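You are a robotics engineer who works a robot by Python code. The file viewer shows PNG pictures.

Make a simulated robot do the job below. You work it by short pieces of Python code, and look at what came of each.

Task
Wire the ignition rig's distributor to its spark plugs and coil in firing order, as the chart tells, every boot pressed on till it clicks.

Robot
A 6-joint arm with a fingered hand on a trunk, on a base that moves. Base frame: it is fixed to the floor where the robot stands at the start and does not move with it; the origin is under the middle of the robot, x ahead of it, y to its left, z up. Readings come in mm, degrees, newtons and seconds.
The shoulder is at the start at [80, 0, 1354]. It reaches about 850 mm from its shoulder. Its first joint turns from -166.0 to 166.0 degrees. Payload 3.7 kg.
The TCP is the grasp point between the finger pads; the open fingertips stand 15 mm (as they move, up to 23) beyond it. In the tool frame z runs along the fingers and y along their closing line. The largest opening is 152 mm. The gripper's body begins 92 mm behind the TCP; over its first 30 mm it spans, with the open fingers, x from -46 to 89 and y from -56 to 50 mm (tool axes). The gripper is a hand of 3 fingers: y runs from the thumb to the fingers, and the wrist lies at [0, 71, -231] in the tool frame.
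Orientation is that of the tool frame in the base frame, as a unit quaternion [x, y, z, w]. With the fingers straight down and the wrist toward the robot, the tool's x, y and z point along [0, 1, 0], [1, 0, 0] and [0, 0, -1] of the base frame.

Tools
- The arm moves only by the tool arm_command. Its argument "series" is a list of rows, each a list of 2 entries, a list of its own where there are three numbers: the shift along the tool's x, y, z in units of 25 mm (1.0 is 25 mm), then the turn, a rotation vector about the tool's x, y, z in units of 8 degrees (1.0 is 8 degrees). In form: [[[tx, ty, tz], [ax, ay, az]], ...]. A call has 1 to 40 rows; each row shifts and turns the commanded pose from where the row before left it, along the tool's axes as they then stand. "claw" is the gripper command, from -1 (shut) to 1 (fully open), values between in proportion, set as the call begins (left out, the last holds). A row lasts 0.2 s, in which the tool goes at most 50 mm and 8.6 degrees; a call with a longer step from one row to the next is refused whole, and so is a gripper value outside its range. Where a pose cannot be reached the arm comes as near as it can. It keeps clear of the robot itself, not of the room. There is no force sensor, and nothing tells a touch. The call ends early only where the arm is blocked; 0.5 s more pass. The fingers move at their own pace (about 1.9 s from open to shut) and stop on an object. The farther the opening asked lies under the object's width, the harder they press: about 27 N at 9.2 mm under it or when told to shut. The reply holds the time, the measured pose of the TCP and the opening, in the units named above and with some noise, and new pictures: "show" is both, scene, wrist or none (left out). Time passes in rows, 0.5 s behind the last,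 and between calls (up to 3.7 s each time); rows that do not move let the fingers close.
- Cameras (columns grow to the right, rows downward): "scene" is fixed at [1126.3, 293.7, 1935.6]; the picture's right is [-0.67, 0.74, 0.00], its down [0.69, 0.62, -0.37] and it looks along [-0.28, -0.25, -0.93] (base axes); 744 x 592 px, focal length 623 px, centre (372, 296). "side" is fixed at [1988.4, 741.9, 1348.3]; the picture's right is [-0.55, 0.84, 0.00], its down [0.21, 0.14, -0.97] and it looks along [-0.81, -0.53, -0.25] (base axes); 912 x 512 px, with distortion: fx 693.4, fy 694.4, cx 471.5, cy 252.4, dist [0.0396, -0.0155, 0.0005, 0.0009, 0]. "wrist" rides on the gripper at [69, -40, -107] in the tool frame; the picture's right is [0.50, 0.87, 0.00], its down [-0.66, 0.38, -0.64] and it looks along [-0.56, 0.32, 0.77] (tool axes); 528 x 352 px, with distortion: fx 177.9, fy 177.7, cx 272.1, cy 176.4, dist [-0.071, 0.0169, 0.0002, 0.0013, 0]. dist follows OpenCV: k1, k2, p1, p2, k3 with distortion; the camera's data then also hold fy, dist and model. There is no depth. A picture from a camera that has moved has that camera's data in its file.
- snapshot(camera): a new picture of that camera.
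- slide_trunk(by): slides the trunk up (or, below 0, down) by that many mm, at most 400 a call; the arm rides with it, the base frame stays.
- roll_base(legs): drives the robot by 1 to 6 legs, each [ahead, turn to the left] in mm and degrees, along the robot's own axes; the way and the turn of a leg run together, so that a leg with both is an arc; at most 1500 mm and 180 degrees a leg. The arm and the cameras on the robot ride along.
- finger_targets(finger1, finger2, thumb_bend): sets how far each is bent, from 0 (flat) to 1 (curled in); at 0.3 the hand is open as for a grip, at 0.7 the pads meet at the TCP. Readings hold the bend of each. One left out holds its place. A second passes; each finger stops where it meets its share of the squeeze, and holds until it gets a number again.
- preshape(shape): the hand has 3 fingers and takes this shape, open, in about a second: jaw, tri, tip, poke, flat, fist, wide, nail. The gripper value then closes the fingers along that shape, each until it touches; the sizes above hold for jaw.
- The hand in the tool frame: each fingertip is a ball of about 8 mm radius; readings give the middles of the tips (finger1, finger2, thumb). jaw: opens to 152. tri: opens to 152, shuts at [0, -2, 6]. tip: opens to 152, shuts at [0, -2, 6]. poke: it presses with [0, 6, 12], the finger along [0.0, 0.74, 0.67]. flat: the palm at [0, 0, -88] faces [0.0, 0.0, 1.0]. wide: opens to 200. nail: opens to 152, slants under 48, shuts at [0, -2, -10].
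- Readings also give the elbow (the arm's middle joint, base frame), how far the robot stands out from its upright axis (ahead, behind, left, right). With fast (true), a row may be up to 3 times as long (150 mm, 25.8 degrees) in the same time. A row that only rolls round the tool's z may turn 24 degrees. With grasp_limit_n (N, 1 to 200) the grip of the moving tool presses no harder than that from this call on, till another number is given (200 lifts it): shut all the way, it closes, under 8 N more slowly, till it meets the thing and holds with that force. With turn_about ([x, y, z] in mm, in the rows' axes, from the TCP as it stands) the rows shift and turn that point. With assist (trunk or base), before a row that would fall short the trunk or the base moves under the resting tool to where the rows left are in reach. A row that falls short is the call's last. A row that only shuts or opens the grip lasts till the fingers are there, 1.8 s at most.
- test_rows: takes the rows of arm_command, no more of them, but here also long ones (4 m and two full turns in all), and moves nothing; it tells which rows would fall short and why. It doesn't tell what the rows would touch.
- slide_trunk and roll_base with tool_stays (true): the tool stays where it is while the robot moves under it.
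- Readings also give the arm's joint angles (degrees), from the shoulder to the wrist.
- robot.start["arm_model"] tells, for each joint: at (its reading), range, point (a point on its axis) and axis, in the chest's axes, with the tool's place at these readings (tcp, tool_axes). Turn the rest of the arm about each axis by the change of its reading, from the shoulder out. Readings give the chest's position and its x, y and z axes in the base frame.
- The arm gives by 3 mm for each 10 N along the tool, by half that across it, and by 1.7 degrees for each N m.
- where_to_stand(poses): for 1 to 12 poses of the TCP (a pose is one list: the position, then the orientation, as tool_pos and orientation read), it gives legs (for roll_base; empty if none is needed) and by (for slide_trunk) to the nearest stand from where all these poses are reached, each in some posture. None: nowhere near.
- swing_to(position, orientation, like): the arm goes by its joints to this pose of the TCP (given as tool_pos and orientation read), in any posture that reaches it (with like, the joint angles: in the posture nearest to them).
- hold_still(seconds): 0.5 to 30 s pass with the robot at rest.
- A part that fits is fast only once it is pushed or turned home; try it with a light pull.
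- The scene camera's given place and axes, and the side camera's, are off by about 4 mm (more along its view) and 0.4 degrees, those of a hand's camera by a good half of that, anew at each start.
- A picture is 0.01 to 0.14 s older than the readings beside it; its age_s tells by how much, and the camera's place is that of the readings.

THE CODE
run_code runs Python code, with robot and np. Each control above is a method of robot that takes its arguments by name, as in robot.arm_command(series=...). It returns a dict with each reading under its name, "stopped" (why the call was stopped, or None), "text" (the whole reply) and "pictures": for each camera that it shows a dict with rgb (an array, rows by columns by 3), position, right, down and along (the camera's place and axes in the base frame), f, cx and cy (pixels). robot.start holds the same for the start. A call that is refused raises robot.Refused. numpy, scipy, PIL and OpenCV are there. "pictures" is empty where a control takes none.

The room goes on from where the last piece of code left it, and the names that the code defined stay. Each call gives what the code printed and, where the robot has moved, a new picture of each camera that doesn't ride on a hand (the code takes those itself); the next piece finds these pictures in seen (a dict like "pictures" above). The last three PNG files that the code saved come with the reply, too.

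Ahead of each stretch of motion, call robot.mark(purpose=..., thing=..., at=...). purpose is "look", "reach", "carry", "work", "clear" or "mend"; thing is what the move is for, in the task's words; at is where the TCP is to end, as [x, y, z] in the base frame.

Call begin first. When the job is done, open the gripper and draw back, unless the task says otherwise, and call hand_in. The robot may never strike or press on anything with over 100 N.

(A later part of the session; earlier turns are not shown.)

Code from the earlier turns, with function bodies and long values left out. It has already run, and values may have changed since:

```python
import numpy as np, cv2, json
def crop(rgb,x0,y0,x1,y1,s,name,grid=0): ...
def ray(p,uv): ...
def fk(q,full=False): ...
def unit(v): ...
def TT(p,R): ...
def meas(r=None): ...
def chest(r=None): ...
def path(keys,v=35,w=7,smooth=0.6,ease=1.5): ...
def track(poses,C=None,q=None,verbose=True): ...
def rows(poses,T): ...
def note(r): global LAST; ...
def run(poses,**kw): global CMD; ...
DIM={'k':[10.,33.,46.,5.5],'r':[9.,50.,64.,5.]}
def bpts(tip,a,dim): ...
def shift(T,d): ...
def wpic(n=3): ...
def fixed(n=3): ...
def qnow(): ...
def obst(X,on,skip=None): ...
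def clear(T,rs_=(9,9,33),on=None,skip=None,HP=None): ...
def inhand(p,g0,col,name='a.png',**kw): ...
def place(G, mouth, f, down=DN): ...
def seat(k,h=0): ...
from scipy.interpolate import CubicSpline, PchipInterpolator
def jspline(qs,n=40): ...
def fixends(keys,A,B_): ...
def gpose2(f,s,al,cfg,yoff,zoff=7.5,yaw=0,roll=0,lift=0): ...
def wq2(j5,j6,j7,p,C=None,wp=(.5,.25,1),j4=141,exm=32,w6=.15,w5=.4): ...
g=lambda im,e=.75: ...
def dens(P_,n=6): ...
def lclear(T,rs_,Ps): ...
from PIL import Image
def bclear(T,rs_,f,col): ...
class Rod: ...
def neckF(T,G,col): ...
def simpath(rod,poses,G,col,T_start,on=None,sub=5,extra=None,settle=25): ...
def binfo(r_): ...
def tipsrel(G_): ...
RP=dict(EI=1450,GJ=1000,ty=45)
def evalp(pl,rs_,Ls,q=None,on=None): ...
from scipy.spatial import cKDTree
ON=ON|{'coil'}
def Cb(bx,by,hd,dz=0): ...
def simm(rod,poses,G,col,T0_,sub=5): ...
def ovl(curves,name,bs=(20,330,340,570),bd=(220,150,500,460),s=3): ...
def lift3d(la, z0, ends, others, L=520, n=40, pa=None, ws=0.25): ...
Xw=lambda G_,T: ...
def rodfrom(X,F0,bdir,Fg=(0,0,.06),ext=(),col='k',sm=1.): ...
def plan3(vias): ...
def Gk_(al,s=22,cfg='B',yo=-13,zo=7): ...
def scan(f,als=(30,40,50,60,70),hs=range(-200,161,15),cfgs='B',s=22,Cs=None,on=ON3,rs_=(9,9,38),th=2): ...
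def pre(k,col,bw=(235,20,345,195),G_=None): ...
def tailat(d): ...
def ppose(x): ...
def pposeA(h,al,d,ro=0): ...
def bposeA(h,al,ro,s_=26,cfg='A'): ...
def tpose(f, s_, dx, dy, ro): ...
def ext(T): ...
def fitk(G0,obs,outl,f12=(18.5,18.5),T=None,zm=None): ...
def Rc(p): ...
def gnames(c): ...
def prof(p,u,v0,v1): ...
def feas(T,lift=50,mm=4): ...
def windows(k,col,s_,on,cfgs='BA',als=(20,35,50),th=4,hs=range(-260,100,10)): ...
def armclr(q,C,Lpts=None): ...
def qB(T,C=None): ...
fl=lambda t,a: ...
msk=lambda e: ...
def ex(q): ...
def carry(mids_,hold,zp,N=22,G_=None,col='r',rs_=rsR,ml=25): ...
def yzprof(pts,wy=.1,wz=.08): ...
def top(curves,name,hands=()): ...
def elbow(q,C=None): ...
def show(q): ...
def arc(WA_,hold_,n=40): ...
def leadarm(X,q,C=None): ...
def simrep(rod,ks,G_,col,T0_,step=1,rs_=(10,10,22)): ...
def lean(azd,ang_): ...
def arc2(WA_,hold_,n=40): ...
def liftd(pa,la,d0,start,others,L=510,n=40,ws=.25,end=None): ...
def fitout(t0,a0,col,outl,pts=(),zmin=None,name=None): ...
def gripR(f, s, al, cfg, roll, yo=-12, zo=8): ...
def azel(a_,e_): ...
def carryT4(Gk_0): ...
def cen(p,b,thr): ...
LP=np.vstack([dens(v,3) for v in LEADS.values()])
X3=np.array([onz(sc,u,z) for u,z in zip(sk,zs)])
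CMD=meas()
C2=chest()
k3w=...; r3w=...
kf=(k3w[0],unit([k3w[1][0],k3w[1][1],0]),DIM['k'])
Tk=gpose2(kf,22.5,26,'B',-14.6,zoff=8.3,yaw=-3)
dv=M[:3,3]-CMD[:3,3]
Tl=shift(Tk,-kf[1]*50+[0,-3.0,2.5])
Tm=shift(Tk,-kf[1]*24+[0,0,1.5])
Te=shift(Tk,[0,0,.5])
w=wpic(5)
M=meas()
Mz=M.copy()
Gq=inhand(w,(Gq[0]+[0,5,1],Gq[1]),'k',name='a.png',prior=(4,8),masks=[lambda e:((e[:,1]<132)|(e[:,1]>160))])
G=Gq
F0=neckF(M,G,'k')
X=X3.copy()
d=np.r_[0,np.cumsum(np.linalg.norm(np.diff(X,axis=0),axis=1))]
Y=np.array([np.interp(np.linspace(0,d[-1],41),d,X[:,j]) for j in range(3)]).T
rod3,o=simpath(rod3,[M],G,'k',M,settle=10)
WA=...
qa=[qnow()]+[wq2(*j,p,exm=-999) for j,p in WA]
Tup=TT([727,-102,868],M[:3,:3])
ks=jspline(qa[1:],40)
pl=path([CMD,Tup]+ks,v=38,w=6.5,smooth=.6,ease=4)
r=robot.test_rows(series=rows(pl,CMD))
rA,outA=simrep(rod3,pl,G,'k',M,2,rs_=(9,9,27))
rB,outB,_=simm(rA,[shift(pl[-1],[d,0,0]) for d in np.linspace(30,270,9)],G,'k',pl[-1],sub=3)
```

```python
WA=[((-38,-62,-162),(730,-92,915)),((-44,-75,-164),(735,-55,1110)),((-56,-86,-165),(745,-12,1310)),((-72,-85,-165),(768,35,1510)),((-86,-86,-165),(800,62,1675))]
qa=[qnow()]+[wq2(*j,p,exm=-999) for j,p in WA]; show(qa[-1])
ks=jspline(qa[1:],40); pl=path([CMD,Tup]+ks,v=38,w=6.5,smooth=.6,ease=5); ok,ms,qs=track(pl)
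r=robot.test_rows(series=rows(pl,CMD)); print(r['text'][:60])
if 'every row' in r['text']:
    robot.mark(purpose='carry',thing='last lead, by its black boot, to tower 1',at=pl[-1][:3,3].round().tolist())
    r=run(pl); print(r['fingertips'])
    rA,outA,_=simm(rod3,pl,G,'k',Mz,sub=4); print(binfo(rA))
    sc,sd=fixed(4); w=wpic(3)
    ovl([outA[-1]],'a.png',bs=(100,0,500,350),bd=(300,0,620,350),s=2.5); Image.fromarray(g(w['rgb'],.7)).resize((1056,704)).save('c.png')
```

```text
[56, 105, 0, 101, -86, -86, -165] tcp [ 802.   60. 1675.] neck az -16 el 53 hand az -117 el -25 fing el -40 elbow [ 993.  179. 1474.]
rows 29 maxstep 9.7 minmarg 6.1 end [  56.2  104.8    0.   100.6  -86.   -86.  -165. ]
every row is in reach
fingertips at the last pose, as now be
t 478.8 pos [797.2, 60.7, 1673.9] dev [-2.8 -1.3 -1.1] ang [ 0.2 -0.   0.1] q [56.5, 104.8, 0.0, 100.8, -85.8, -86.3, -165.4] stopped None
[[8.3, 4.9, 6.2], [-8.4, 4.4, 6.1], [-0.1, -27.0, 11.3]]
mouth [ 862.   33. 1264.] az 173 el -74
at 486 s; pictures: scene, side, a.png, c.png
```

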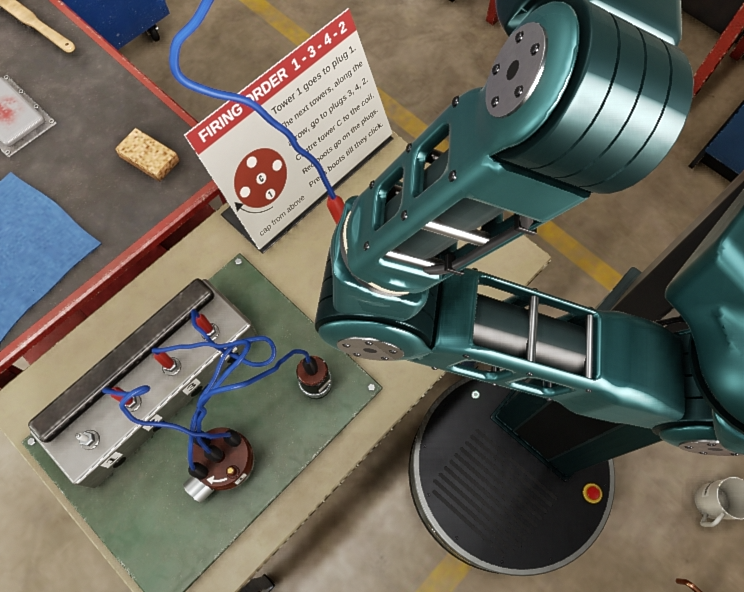

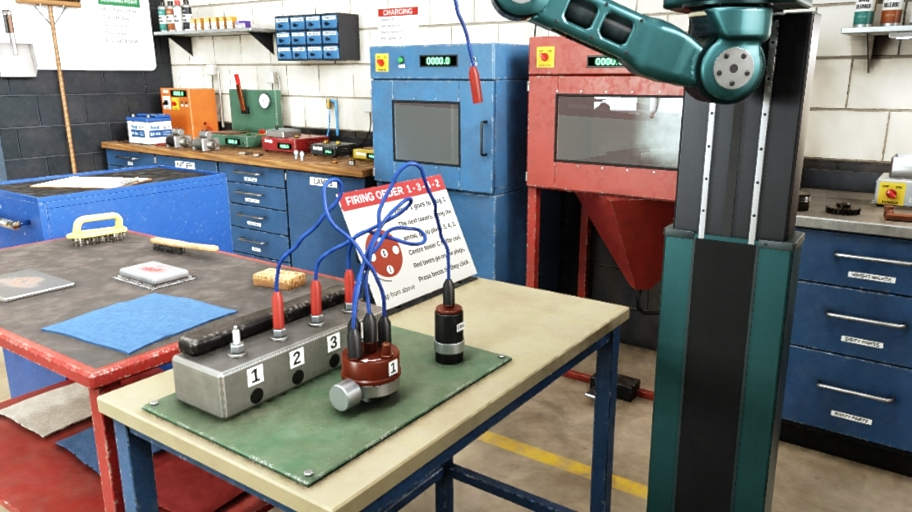

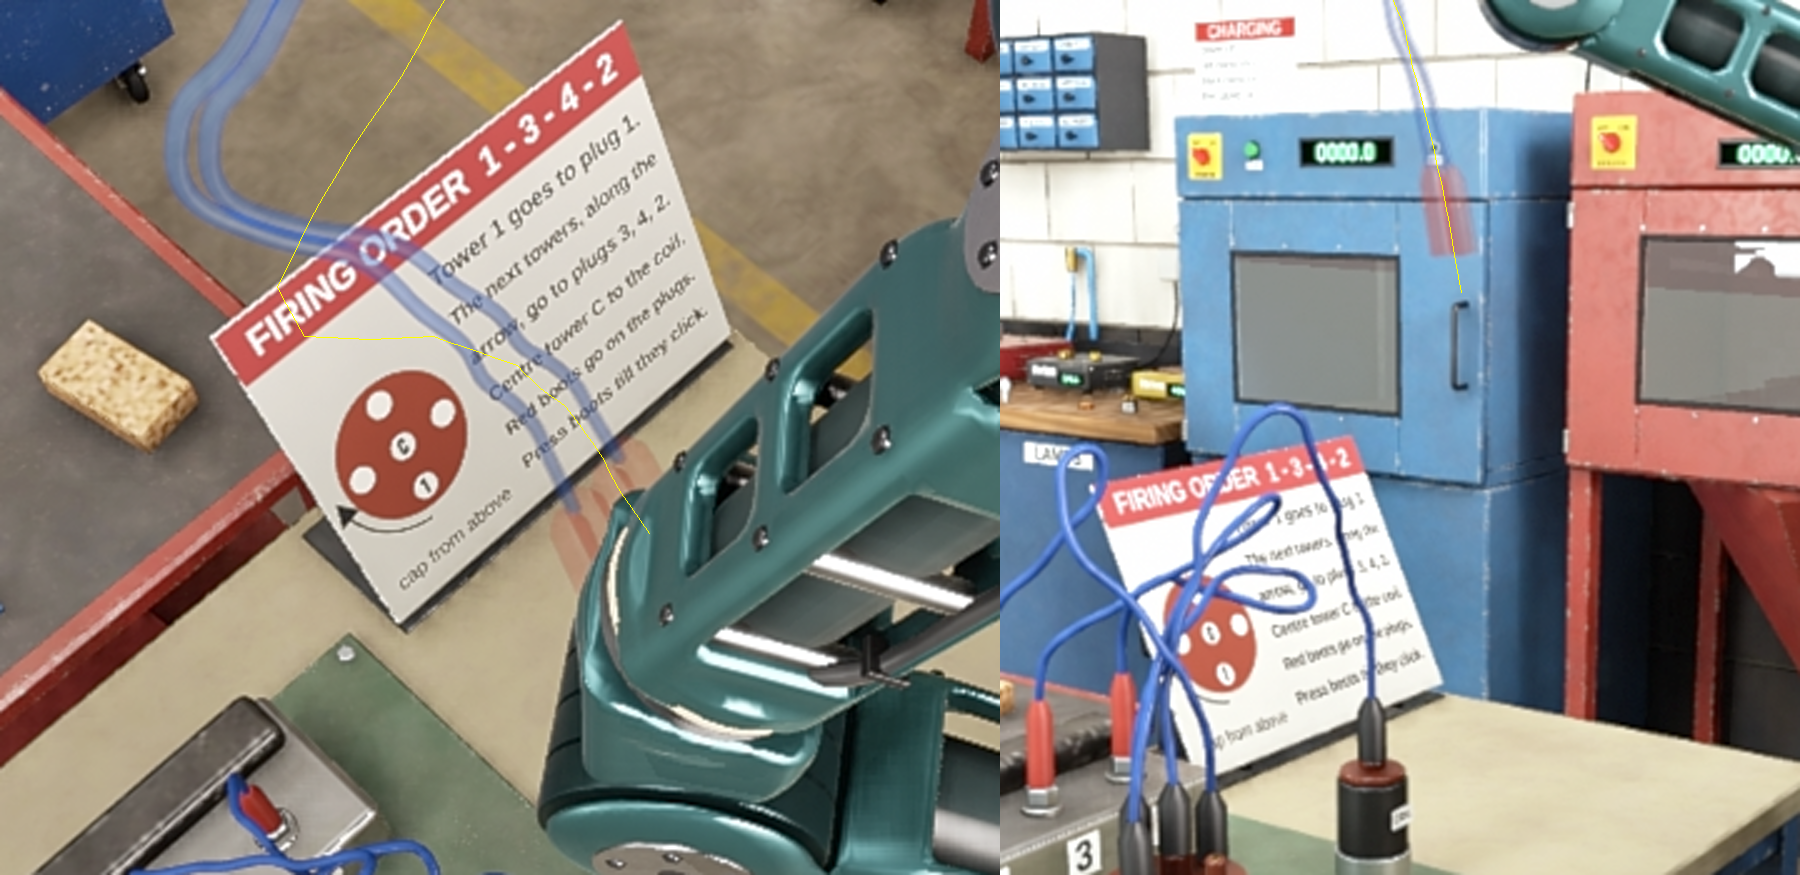

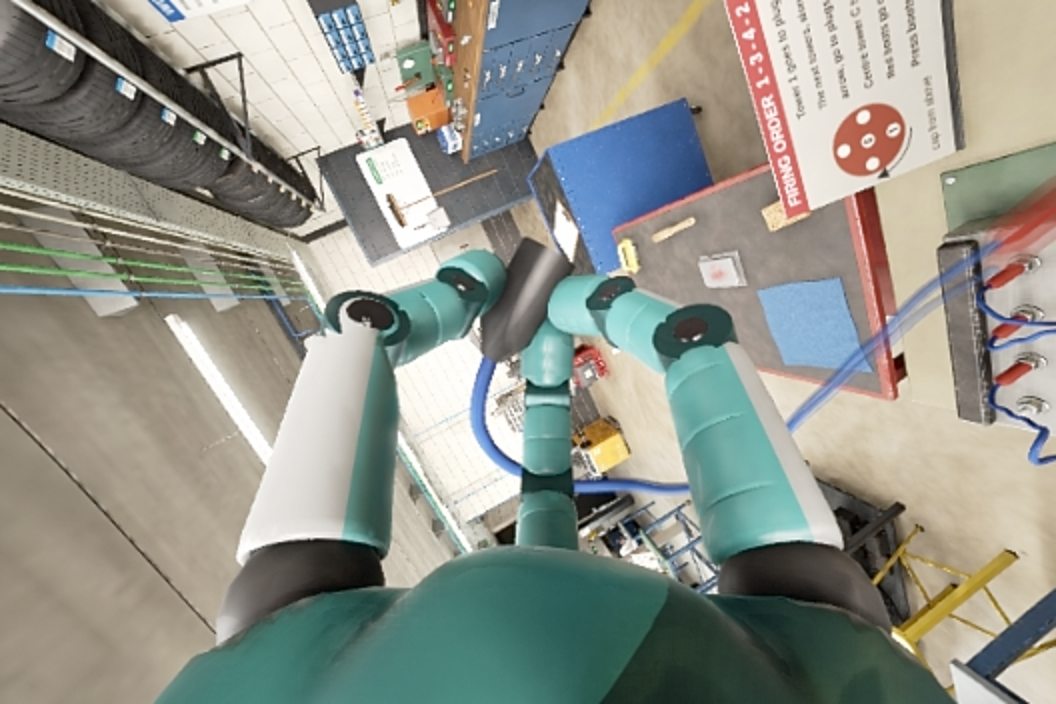

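```python
Gq=inhand(w,G,'k',name='a.png',prior=(4,8),masks=[lambda e:((e[:,1]<132)|(e[:,1]>160))]); tipsrel(Gq); G=Gq
Gr=Gk_(32,38,'B',yo=-9.5,zo=8)
for bx in (1003,1060,1120):
    C=Cb(bx,443.5,.3,0); print(bx)
    for h in (-90,-80,-70): print('  T1',h,[None if qB(place(G,seat('T1',z),h),C) is None else qB(place(G,seat('T1',z),h),C).round().astype(int).tolist() for z in (-8,45)])
    for h in (-100,-85,-70): T=place(Gr,seat('p1',-8),h); print('  p1',h,[None if qB(place(Gr,seat('p1',z),h),C) is None else qB(place(Gr,seat('p1',z),h),C).round().astype(int).tolist() for z in (-8,50)],clear(T,(10,10,22),skip='p1'),lclear(T,(10,10,22),LP))
    for m,h,l in (((1240,80,1300),-85,(20,22)),((1240,80,1120),-82,(25,20)),((1225,80,1020),-80,(25,10))):
        q=qB(place(G,m,h,lean(*l)),C); print('  hold',m,None if q is None else q.round().astype(int).tolist())
```

```text
mouth in tool [ 19.2 -11.3  19.4] axis [89.6  5.3 44. ] tilt 26.1 tips s [14.8 29.8 21.7] dist [18.4 17.3 14.6] h [-7.5 -0.2  1.6]
G [ 19.2 -11.3  19.4] [89.6  5.3 44. ] s [14.8 29.8 21.7] h [-7.5 -0.2  1.6] lat [ 16.8  17.3 -14.5]
1003
  T1 -90 [[40, -7, 0, 108, -73, -96, -30], [40, -5, 0, 118, -75, -99, -41]]
  T1 -80 [[44, -13, 0, 114, -70, -83, -34], [44, -11, 0, 124, -69, -87, -45]]
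  T1 -70 [[51, -18, 0, 118, -66, -66, -39], [51, -17, 0, 128, -62, -72, -51]]
  p1 -100 [[49, 50, 0, 31, -65, -92, -11], [49, 47, 0, 50, -67, -98, -26]] (29.8, 'block', 'f1') 56.7
  p1 -85 [[52, 34, 0, 62, -65, -82, -32], [52, 35, 0, 73, -64, -87, -43]] (26.8, 'T2', 'cam') 33.7
  p1 -70 [[57, 26, 0, 76, -57, -67, -48], [57, 28, 0, 86, -54, -74, -58]] (18.2, 'p2', 'th') 27.8
  hold (1240, 80, 1300) [27, 37, 0, 140, -102, -90, -120]
  hold (1240, 80, 1120) [27, 5, 0, 133, -96, -96, -78]
  hold (1225, 80, 1020) [32, -6, 0, 128, -83, -96, -56]
1060
  T1 -90 [[49, -14, 0, 114, -71, -87, -32], [49, -12, 0, 125, -71, -91, -43]]
  T1 -80 [[56, -19, 0, 119, -68, -71, -37], [56, -18, 0, 129, -64, -76, -48]]
  T1 -70 [[67, -23, 0, 121, -60, -52, -46], [67, -22, 0, 132, -53, -58, -58]]
  p1 -100 [[54, 38, 0, 55, -66, -92, -24], [54, 38, 0, 67, -67, -97, -35]] (29.8, 'block', 'f1') 56.7
  p1 -85 [[58, 27, 0, 74, -63, -79, -40], [58, 29, 0, 84, -61, -84, -50]] (26.8, 'T2', 'cam') 33.7
  p1 -70 [[64, 21, 0, 85, -53, -64, -55], [64, 23, 0, 94, -49, -71, -64]] (18.2, 'p2', 'th') 27.8
  hold (1240, 80, 1300) None
  hold (1240, 80, 1120) [34, -3, 0, 142, -90, -91, -80]
  hold (1225, 80, 1020) [41, -14, 0, 135, -78, -88, -57]
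1120
  T1 -90 [[64, -19, 0, 119, -68, -73, -36], [64, -18, 0, 129, -65, -78, -47]]
  T1 -80 [[74, -24, 0, 121, -61, -54, -44], [74, -23, 0, 132, -55, -60, -56]]
  T1 -70 [[89, -25, 0, 123, -43, -34, -65], [89, -25, 0, 134, -34, -43, -76]]
  p1 -100 [[60, 31, 0, 68, -66, -89, -32], [60, 32, 0, 79, -66, -94, -43]] (29.8, 'block', 'f1') 56.7
  p1 -85 [[65, 22, 0, 83, -60, -75, -46], [65, 24, 0, 92, -57, -81, -56]] (26.8, 'T2', 'cam') 33.7
  p1 -70 [[71, 17, 0, 91, -47, -60, -62], [71, 20, 0, 100, -43, -68, -71]] (18.2, 'p2', 'th') 27.8
  hold (1240, 80, 1300) None
  hold (1240, 80, 1120) None
  hold (1225, 80, 1020) [56, -22, 0, 140, -71, -75, -58]
at 486 s; pictures: a.png
```

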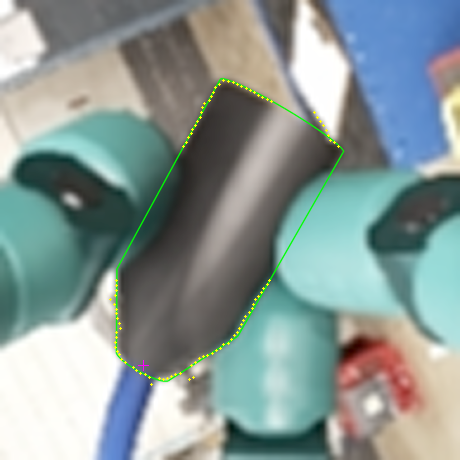

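```python
C_old=C2.copy(); Cn=shift(C2,[268,1.4,0]); Ttop=shift(CMD,[268,1.4,0])
def arc3(q0_,T0_,hold_,C,n=60):
    Ts=[place(G,m,h,lean(*l)) for m,h,l in hold_]; qs=np.array([q0_]+[qB(T,C) for T in Ts]); d=np.r_[0,np.cumsum(np.linalg.norm(np.diff(qs,axis=0),axis=1)**.7)]; cs=PchipInterpolator(d,qs)
    return fixends([C@fk(cs(t)) for t in np.linspace(0,d[-1],n)],T0_,Ts[-1]),qs
hold=[((1165,62,1590),-98,(8,28)),((1228,62,1470),-90,(18,25)),((1248,62,1320),-87,(22,23))]
ks,qs=arc3(qnow(),Ttop,hold,Cn); print(qs.round())
pl=path(ks,v=32,w=6,smooth=.6,ease=5); ok,ms,qs=track(pl,C=Cn)
rB,_,_=simm(rA,[shift(CMD,[d,0,0]) for d in np.linspace(30,268,6)],G,'k',CMD,sub=3)
rC,outC,_=simm(rB,pl,G,'k',Ttop,sub=4)
for T,X,q in list(zip(pl,outC,qs))[::2]: print(T[:3,3].round(),'tail',X[-1].round(),'U',X[np.linalg.norm(X[:,:2]-T[:2,3],axis=1).argmax()].round(),'dLP',cKDTree(LP).query(X)[0].min().round(),'arm',leadarm(X,q,Cn))
```

```text
[[  56.  105.    0.  101.  -86.  -86. -165.]
 [  37.   88.    0.  112. -101.  -80. -145.]
 [  30.   68.    0.  126. -101.  -83. -137.]
 [  29.   41.    0.  135. -101.  -88. -117.]]
rows 19 maxstep 5.5 minmarg 7.1 end [  28.9   40.8    0.   135.4 -101.   -88.3 -117.3]
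[1071.   64. 1674.] tail [1130.   36. 1266.] U [1256.   -2. 1544.] dLP 61.0 arm 117
[1094.   65. 1666.] tail [1153.   39. 1263.] U [1282.   10. 1541.] dLP 64.0 arm 120
[1138.   70. 1645.] tail [1194.   47. 1249.] U [1329.   33. 1525.] dLP 81.0 arm 127
[1186.   72. 1607.] tail [1245.   59. 1217.] U [1381.   68. 1493.] dLP 104.0 arm 126
[1222.   73. 1558.] tail [1286.   69. 1173.] U [1417.   98. 1450.] dLP 119.0 arm 122
[1244.   75. 1502.] tail [1312.   77. 1119.] U [1438.  115. 1397.] dLP 134.0 arm 124
[1259.   74. 1443.] tail [1329.   80. 1062.] U [1452.  122. 1340.] dLP 134.0 arm 137
[1267.   74. 1386.] tail [1338.   82. 1005.] U [1459.  126. 1285.] dLP 123.0 arm 151
[1268.   75. 1349.] tail [1340.   83.  967.] U [1459.  128. 1247.] dLP 120.0 arm 156
[1268.   75. 1337.] tail [1338.   83.  952.] U [1456.  129. 1232.] dLP 119.0 arm 158
at 486 s; pictures: none, as the robot has not moved
```

```python
robot.mark(purpose='carry',thing='last lead, by its black boot, to tower 1',at=[1268,75,1337])
dv=meas()[:3,3]-CMD[:3,3]
r=robot.roll_base(legs=[[268,0]]); note(r); CMD=meas(); C2=chest(); print(C2[:3,3],r['stopped'],r['fingertips'])
if r['stopped'] is None and abs(C2[0,3]-1003)<12:
    ks,qs=arc3(qnow(),CMD,hold,C2); pl=path(ks,v=32,w=6,smooth=.6,ease=5); ok,ms,qs=track(pl)
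    if ok: r=run(pl); print(r['fingertips'])
sc,sd=fixed(1); w=wpic(1)
ovl([outC[-1]],'a.png',bs=(0,330,300,592),bd=(180,0,480,400),s=3.5)
Image.fromarray(g(w['rgb'],.7)).resize((1056,704)).save('b.png')
```

```text
t 489.2 pos [1067.1, 62.1, 1673.8] dev [267.1   0.1  -1.2] ang [ 0.3 -0.  -0.1] q [56.5, 104.7, 0.0, 100.9, -85.7, -86.3, -165.4] stopped None
[1002.5  443.4 1352.8] None [[8.3, 4.9, 6.2], [-8.4, 4.4, 6.1], [-0.1, -27.0, 11.3]]
rows 19 maxstep 5.5 minmarg 7.1 end [  28.7   40.8    0.   135.4 -101.1  -88.2 -117.4]
t 493.7 pos [1267.9, 74.3, 1337.4] dev [ 0.2 -1.2 -0.1] ang [ 0.1  0.1 -0.1] q [29.0, 40.9, 0.0, 135.2, -101.0, -88.3, -117.4] stopped None
[[8.3, 4.9, 6.2], [-8.4, 4.4, 6.1], [-0.1, -27.0, 11.3]]
at 495 s; pictures: scene, side, a.png, b.png
```

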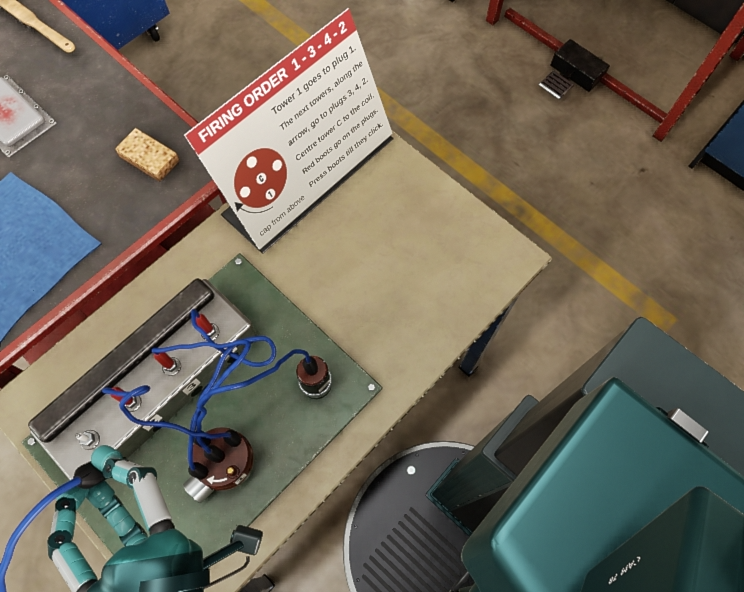

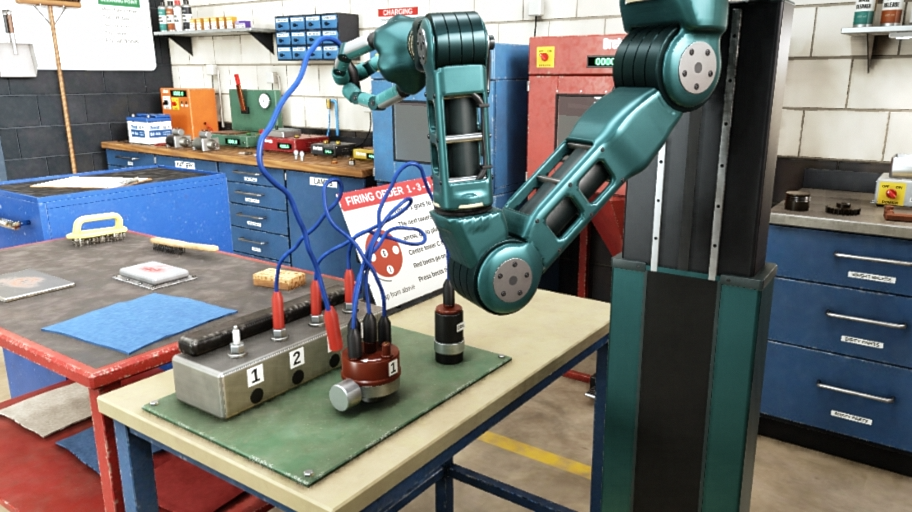

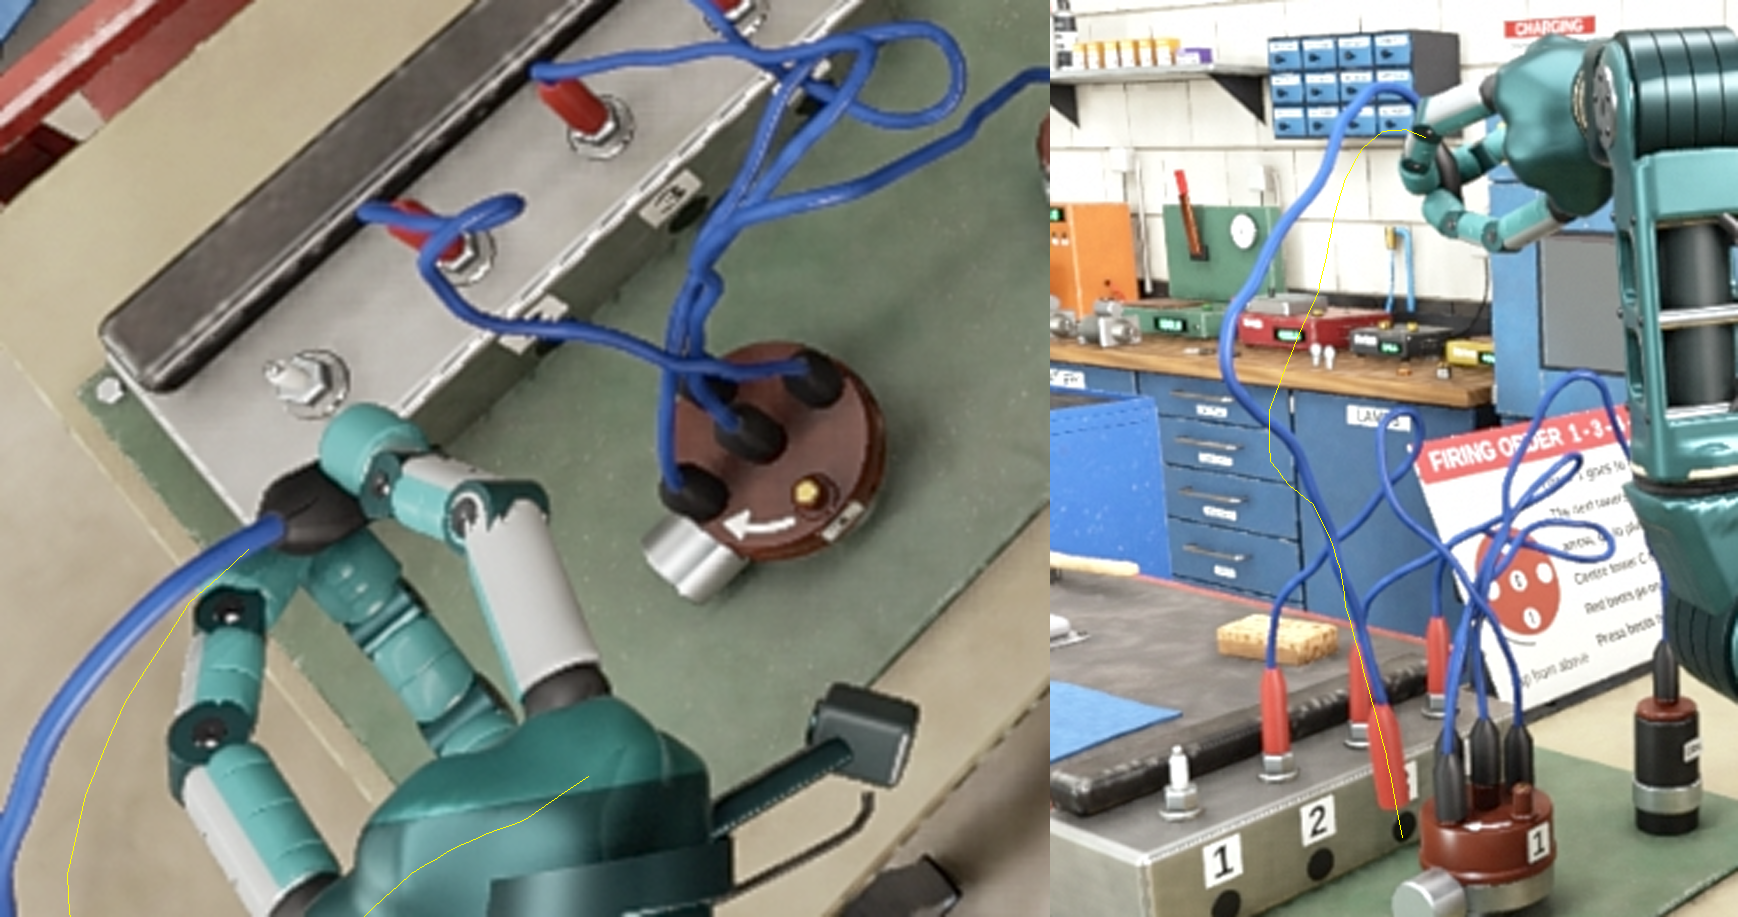

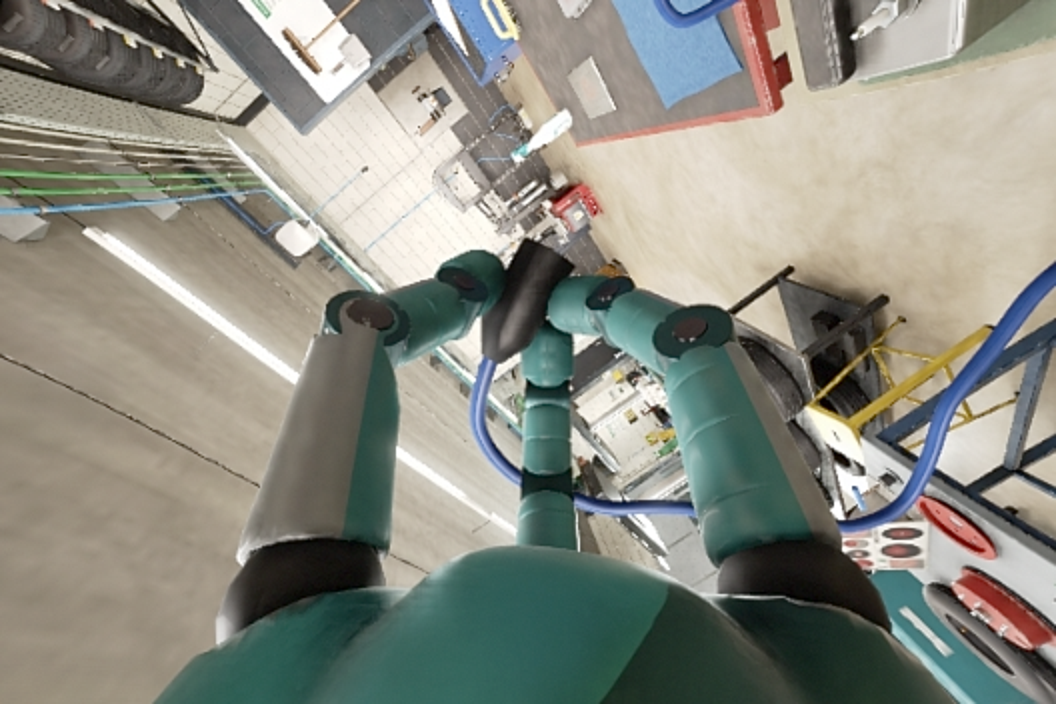

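```python
sc,sd=fixed(1); w=wpic(1); M=meas()
crop(g(sd['rgb'],.8),245,25,365,360,5,'a.png',10); crop(g(sc['rgb'],.8),0,440,160,592,7,'b.png',10)
for i in range(4):
    p=robot.snapshot(camera='side')['pictures']['side']; im=p['rgb'][330:356,320:342].astype(int); m=(im[...,0]>150)&(im[...,0]-im[...,1]>70); yy,xx=np.nonzero(m); print(xx.mean()+320,yy.max()+330)
```

```text
331.24505928853756 351
331.29411764705884 351
331.29527559055117 351
331.24505928853756 351
at 495 s; pictures: a.png, b.png
```

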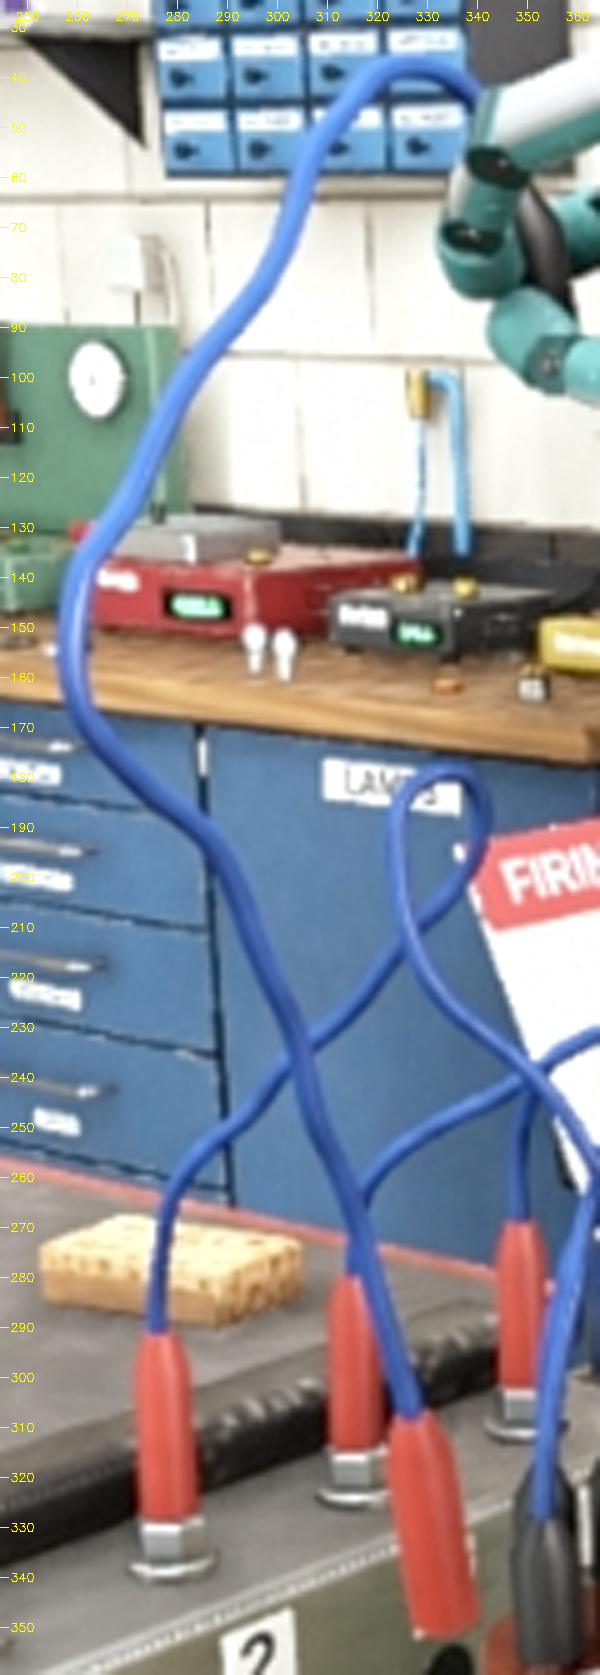

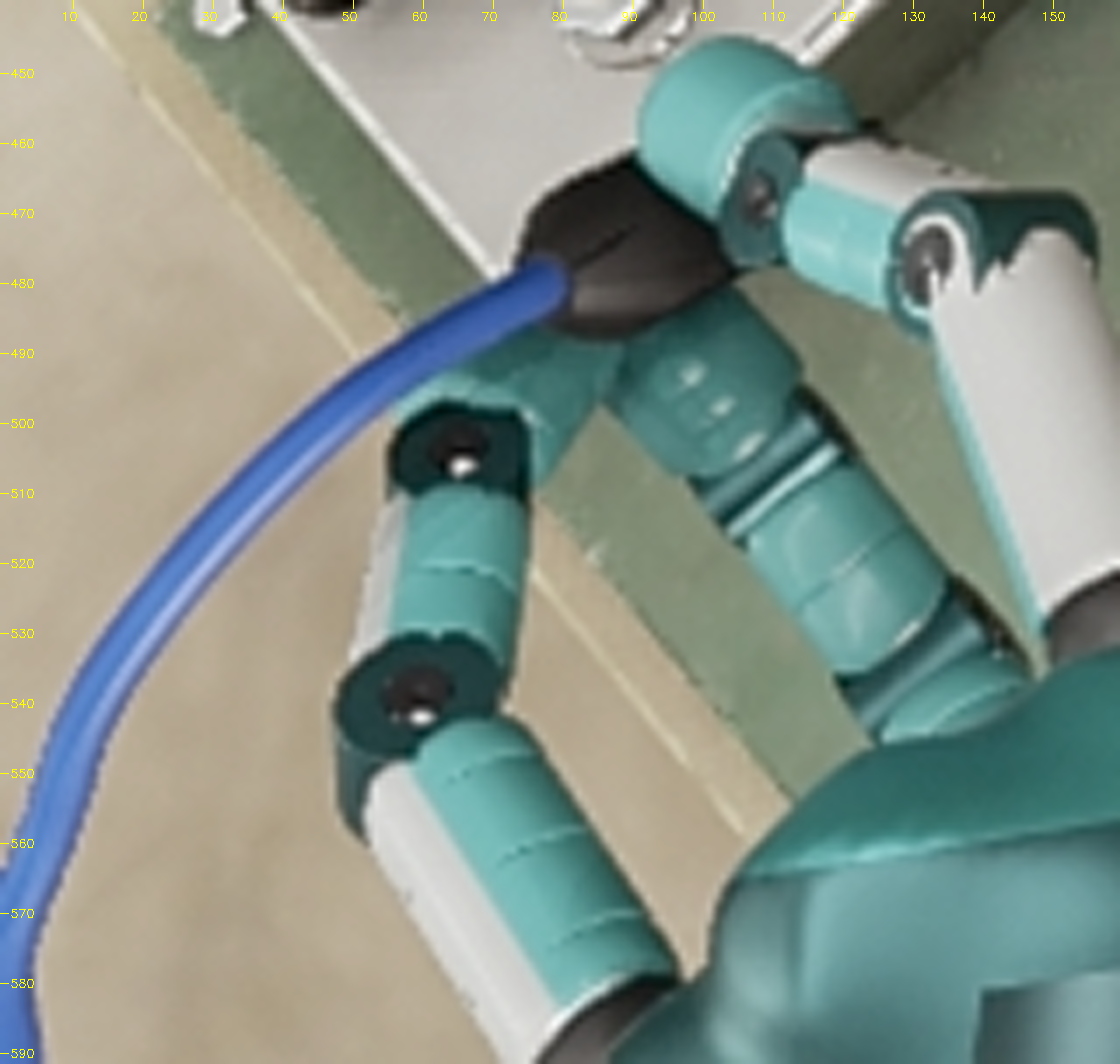

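```python
F0=neckF(M,G,'k')
ls=[(340,44),(334,39),(327,37.5),(319,40),(312,47),(306,58),(302,70),(296,82),(288,92),(280,103),(274,116),(268,127),(262,136),(259,148),(259,160),(262,170),(268,178),(277,185),(285,191),(291,202),(297,218),(303,233),(308,250),(316,267),(320,285),(324,300),(327,308)]
wp=[(241,190),(239,208),(244,225),(257,237),(295,252),(320,254),(344,254),(425,263),(445,257),(460,242),(467,220),(475,197),(492,178),(508,155),(525,137)]
sp_=[(65,486),(50,496),(35,510),(22,525),(11,541),(5,558),(1,575),(2,590)]
Xh=liftd(sd,ls,[970,880,820,850,890,910],np.array([F0[:3,3],F0[:3,3]+F0[:3,0]*8]),[(w,wp,2.),(sc,sp_,1.5)],L=515)
o_=sd['position']; dm=np.linalg.norm(Xh[-1]-o_); rm=unit(ray(sd,(333.8,350.5))[1]); dd=min(np.linspace(dm,dm+50,100),key=lambda d:abs(np.linalg.norm(o_+rm*d-Xh[-1])-65.4)); mo=o_+rm*dd; print(mo, 693.4*18.3/13.0,dm)
rodH=rodfrom(np.vstack([F0[:3,3],Xh[1:]]),F0,unit(mo-Xh[-1]),Fg=(0,0,0),col='r')
HT1=-80
hold=[((1256,68,1190),-86,(20,21)),((1245,72,1090),-84,(18,16)),((1222,72,1000),-81,(15,7)),((1200,62,950),HT1,(0,0))]
ks,qs=arc3(qnow(),CMD,hold,C2); print(qs.round()); pl=path(ks,v=26,w=6,smooth=.6,ease=3.5)
r_,out=simrep(rodH,pl,G,'k',CMD,2,rs_=(9,9,27)); top(out[2::3]+[out[-1]],'a.png'); print(out[-1][::4].round().tolist())
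```

```text
len 515 cost 10.2 [[1265, 68, 1362], [1292, 72, 1390], [1340, 81, 1378], [1369, 92, 1350], [1396, 95, 1326], [1425, 102, 1303], [1451, 108, 1280], [1463, 113, 1254], [1448, 112, 1228], [1415, 103, 1202], [1399, 99, 1171], [1385, 95, 1137], [1372, 96, 1103], [1364, 96, 1068]] [1358.4   98.1 1044.6]
[1348.4   96.1  980. ] 976.0938461538461 948.4236227717323
moments [37. 24. 11.  2.  9. 17. 14.  7.  4.  2.  1.]
[[  29.   41.    0.  135. -101.  -88. -117.]
 [  27.   20.    0.  132. -101.  -95.  -93.]
 [  29.    6.    0.  128.  -93. -100.  -73.]
 [  35.   -6.    0.  126.  -79.  -96.  -54.]
 [  44.  -12.    0.  123.  -70.  -87.  -43.]]
rows 18 maxstep 5.7 minmarg 11.6 end [ 43.6 -11.7   0.  122.8 -69.6 -86.4 -43.2]
0 [1269.   76. 1334.] J567 [-101.  -88. -117.] tail [1351.   95.  982.] dLP 137.0 arm 165 hand 171.1 318.5 (281, 247)
2 [1275.   76. 1305.] J567 [-101.  -90. -112.] tail [1357.   97.  957.] dLP 142.0 arm 166 hand 155.2 292.7 (283, 227)
4 [1280.   79. 1254.] J567 [-101.  -93. -102.] tail [1364.   98.  910.] dLP 155.0 arm 170 hand 127.6 247.7 (285, 197)
6 [1275.   82. 1202.] J567 [-100.  -96.  -92.] tail [1362.   98.  860.] dLP 135.0 arm 173 hand 105.5 201.5 (286, 172)
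8 [1269.   84. 1151.] J567 [-97. -98. -81.] tail [1359.   98.  835.] dLP 119.0 arm 177 hand 93.2 157.8 (285, 157)
10 [1260.   85. 1100.] J567 [-91. -99. -71.] tail [1359.   98.  835.] dLP 101.0 arm 186 hand 69.4 114.4 (282, 147)
12 [1246.   85. 1050.] J567 [-84. -98. -59.] tail [1358.   97.  835.] dLP 76.0 arm 199 hand 50.8 67.4 (267, 142)
14 [1226.   81. 1003.] J567 [-75. -93. -49.] tail [1357.   95.  835.] dLP 51.0 arm 201 hand 34.6 35.4 (245, 142)
16 [1212.   74.  978.] J567 [-70. -87. -44.] tail [1358.   90.  835.] dLP 8.0 arm 203 hand 27.2 23.1 (229, 143)
17 [1211.   73.  975.] J567 [-70. -86. -43.] tail [1359.   89.  835.] dLP 7.0 arm 203 hand 27.2 21.4 (227, 144)
mouth [1360.   91.  833.] az 68 el -30
[[1200.0, 58.0, 1004.0], [1202.0, 37.0, 1028.0], [1214.0, 9.0, 1041.0], [1229.0, -21.0, 1044.0], [1242.0, -52.0, 1038.0], [1249.0, -83.0, 1028.0], [1257.0, -114.0, 1019.0], [1271.0, -141.0, 1006.0], [1294.0, -147.0, 984.0], [1301.0, -120.0, 967.0], [1302.0, -92.0, 950.0], [1306.0, -65.0, 930.0], [1312.0, -38.0, 910.0], [1320.0, -10.0, 893.0], [1330.0, 17.0, 876.0], [1340.0, 43.0, 863.0]]
at 495 s; pictures: a.png
```

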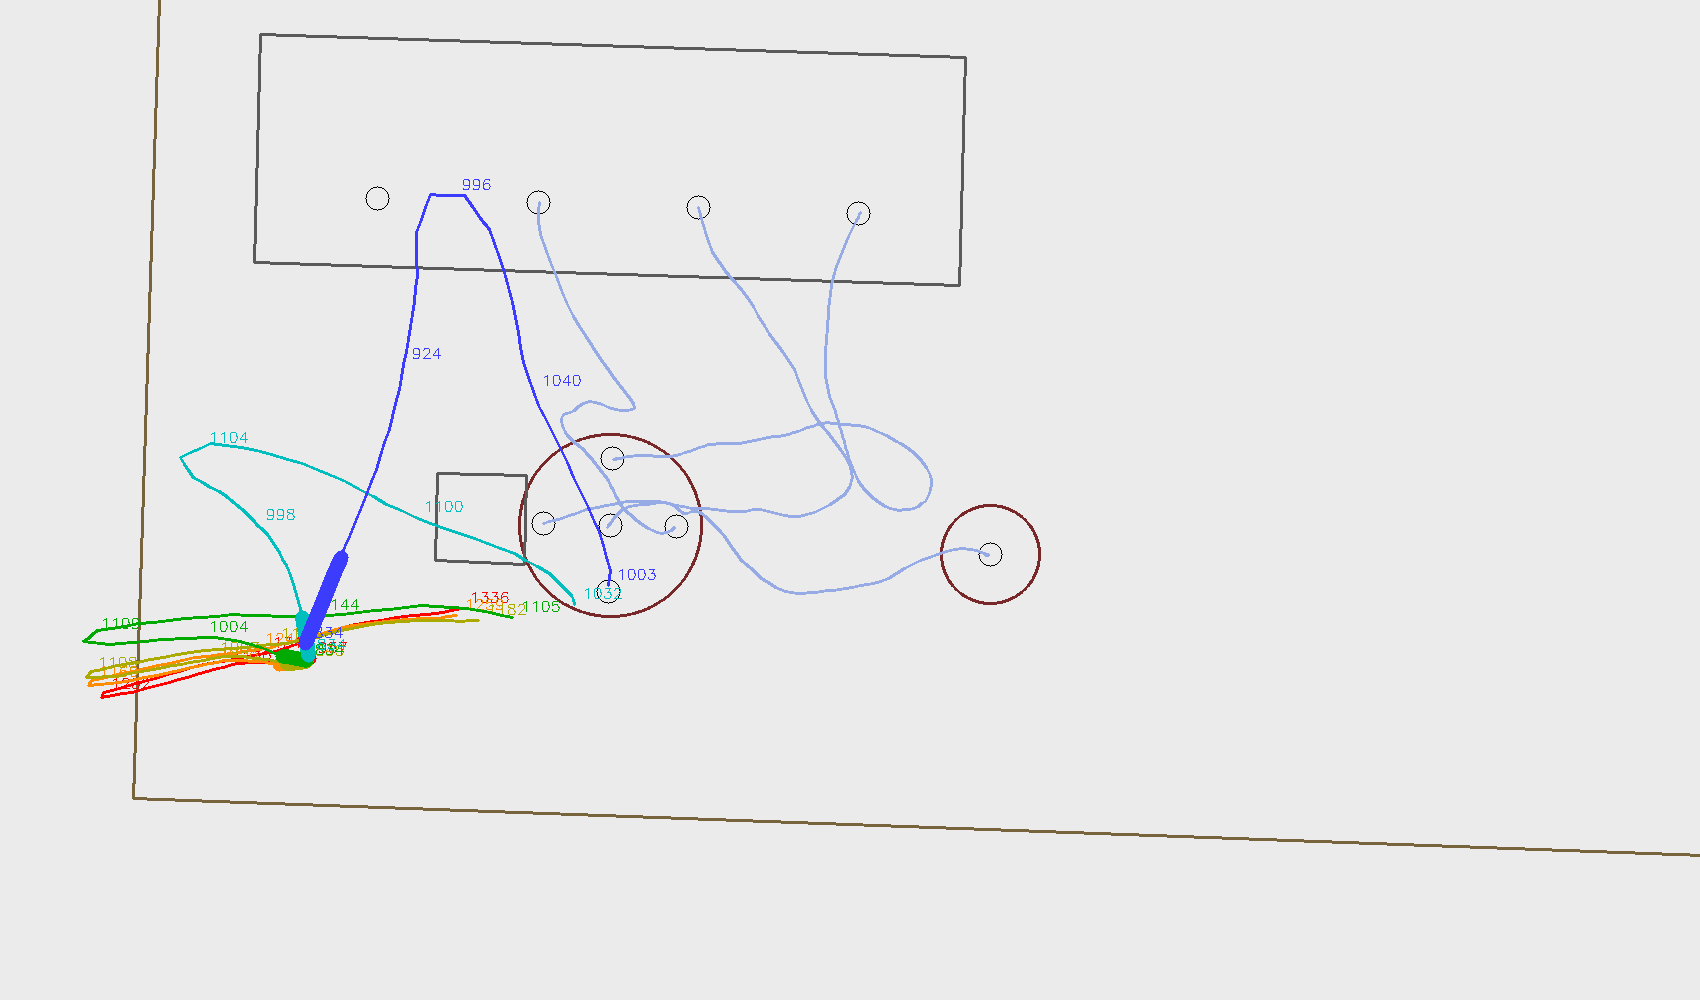

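```python
hold=[((1258,52,1190),-86,(16,21)),((1248,54,1090),-84,(10,16)),((1224,64,1000),-81,(5,8)),((1200,62,950),HT1,(0,0))]
ks,qs=arc3(qnow(),CMD,hold,C2); pl=path(ks,v=25,w=6,smooth=.6,ease=4)
r_,out=simrep(rodH,pl,G,'k',CMD,2,rs_=(9,9,27)); top(out[2::3]+[out[-1]],'a.png'); print(out[-1][::4].round().tolist())
print([min(round(float(min(v.min() for v in obst(bpts(T[:3,:3]@G[0]+T[:3,3],T[:3,:3]@G[1],DIM['k']),ON).values()))),99) for T in pl])
```

```text
rows 20 maxstep 5.1 minmarg 11.7 end [ 43.6 -11.7   0.  122.8 -69.6 -86.4 -43.2]
0 [1268.   75. 1334.] J567 [-101.  -88. -117.] tail [1350.   95.  983.] dLP 136.0 arm 165 hand 171.4 319.1 (281, 247)
2 [1273.   72. 1311.] J567 [-101.  -90. -113.] tail [1355.   93.  963.] dLP 139.0 arm 164 hand 157.7 297.8 (280, 232)
4 [1279.   68. 1268.] J567 [-100.  -92. -105.] tail [1362.   88.  922.] dLP 147.0 arm 168 hand 128.9 257.6 (278, 207)
6 [1279.   66. 1221.] J567 [-99. -95. -96.] tail [1365.   81.  876.] dLP 133.0 arm 175 hand 99.3 214.5 (276, 185)
8 [1275.   65. 1174.] J567 [-96. -97. -87.] tail [1364.   75.  835.] dLP 110.0 arm 185 hand 83.1 172.3 (274, 169)
10 [1269.   66. 1127.] J567 [-92. -98. -79.] tail [1364.   75.  835.] dLP 95.0 arm 195 hand 67.9 131.3 (271, 157)
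12 [1258.   69. 1081.] J567 [-87. -98. -69.] tail [1364.   74.  835.] dLP 80.0 arm 200 hand 49.8 90.9 (266, 148)
14 [1244.   74. 1037.] J567 [-81. -96. -59.] tail [1363.   73.  835.] dLP 63.0 arm 202 hand 37.1 50.1 (253, 143)
16 [1224.   76.  997.] J567 [-74. -92. -49.] tail [1362.   70.  835.] dLP 31.0 arm 203 hand 28.2 29.7 (238, 142)
18 [1212.   74.  978.] J567 [-70. -87. -44.] tail [1363.   67.  835.] dLP 7.0 arm 203 hand 26.7 22.2 (228, 143)
19 [1211.   73.  975.] J567 [-70. -86. -43.] tail [1363.   67.  835.] dLP 7.0 arm 203 hand 27.2 21.4 (227, 144)
mouth [1364.   69.  833.] az 63 el -31
[[1200.0, 58.0, 1004.0], [1203.0, 37.0, 1028.0], [1214.0, 8.0, 1041.0], [1226.0, -22.0, 1045.0], [1236.0, -54.0, 1040.0], [1240.0, -86.0, 1032.0], [1245.0, -119.0, 1025.0], [1256.0, -148.0, 1013.0], [1278.0, -157.0, 992.0], [1287.0, -132.0, 974.0], [1291.0, -104.0, 955.0], [1298.0, -78.0, 934.0], [1305.0, -53.0, 914.0], [1315.0, -26.0, 896.0], [1328.0, -0.0, 878.0], [1340.0, 24.0, 864.0]]
[99, 99, 99, 99, 99, 99, 99, 99, 99, 99, 99, 98, 75, 55, 38, 29, 20, 15, 14, 13]
at 495 s; pictures: a.png
```

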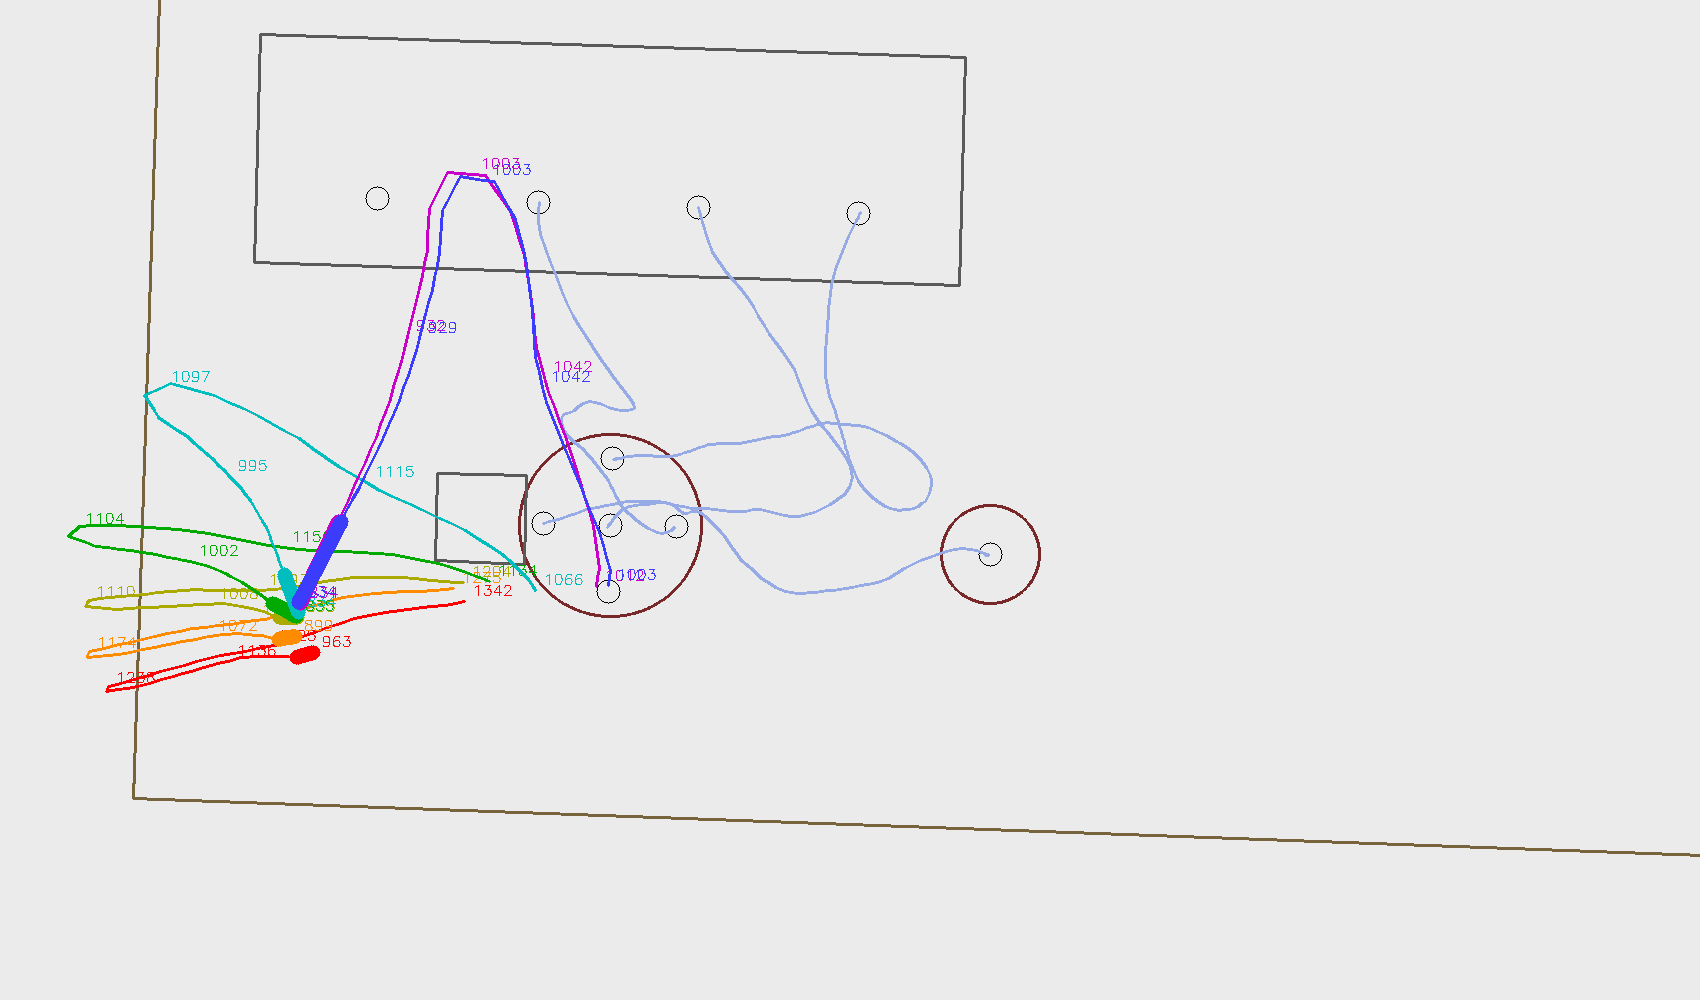

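```python
hold=[((1258,56,1190),-86,(18,21)),((1248,60,1090),-84,(14,17)),((1224,68,1000),-81,(10,8)),((1200,62.5,950),HT1,(0,0))]
ks,qs=arc3(qnow(),CMD,hold,C2); pl=path(ks,v=25,w=6,smooth=.6,ease=4); ok,ms,qs=evalp(pl,(9,9,27),{'LP':LP})
robot.mark(purpose='carry',thing='black boot to tower 1',at=pl[-1][:3,3].round().tolist())
r=run(pl); print(r['fingertips'])
sc,sd=fixed(5); w=wpic(5); pre('T1','k'); Image.fromarray(g(w['rgb'],.6)).resize((1056,704)).save('c.png')
```

```text
rows 20 maxstep 5.0 minmarg 11.6 end [ 43.5 -11.8   0.  122.8 -69.6 -86.5 -43.2]
clear [319, 311, 297, 278, 257, 236, 214, 193, 173, 153, 133, 113, 93, 72, 53, 38, 32, 27, 22, 21] (21.8, 'C', 'th')
LP [99, 99, 99, 99, 99, 99, 99, 93, 88, 81, 73, 63, 54, 48, 41, 36, 30, 27, 27, 27]
ex 54
t 499.9 pos [1211.4, 72.2, 974.8] dev [ 0.8 -1.6 -0.4] ang [-0.1  0.2 -0.3] q [43.7, -11.5, 0.0, 122.5, -69.6, -86.5, -43.2] stopped None
[[8.1, 4.6, 5.8], [-8.4, 4.4, 6.1], [-0.1, -27.0, 11.3]]
{'T1': [283.1, 105.1], 'T2': [292.7, 124.0], 'T3': [253.2, 103.4], 'T4': [231.9, 80.5]}
at 500 s; pictures: scene, side, b.png, a.png, c.png
```

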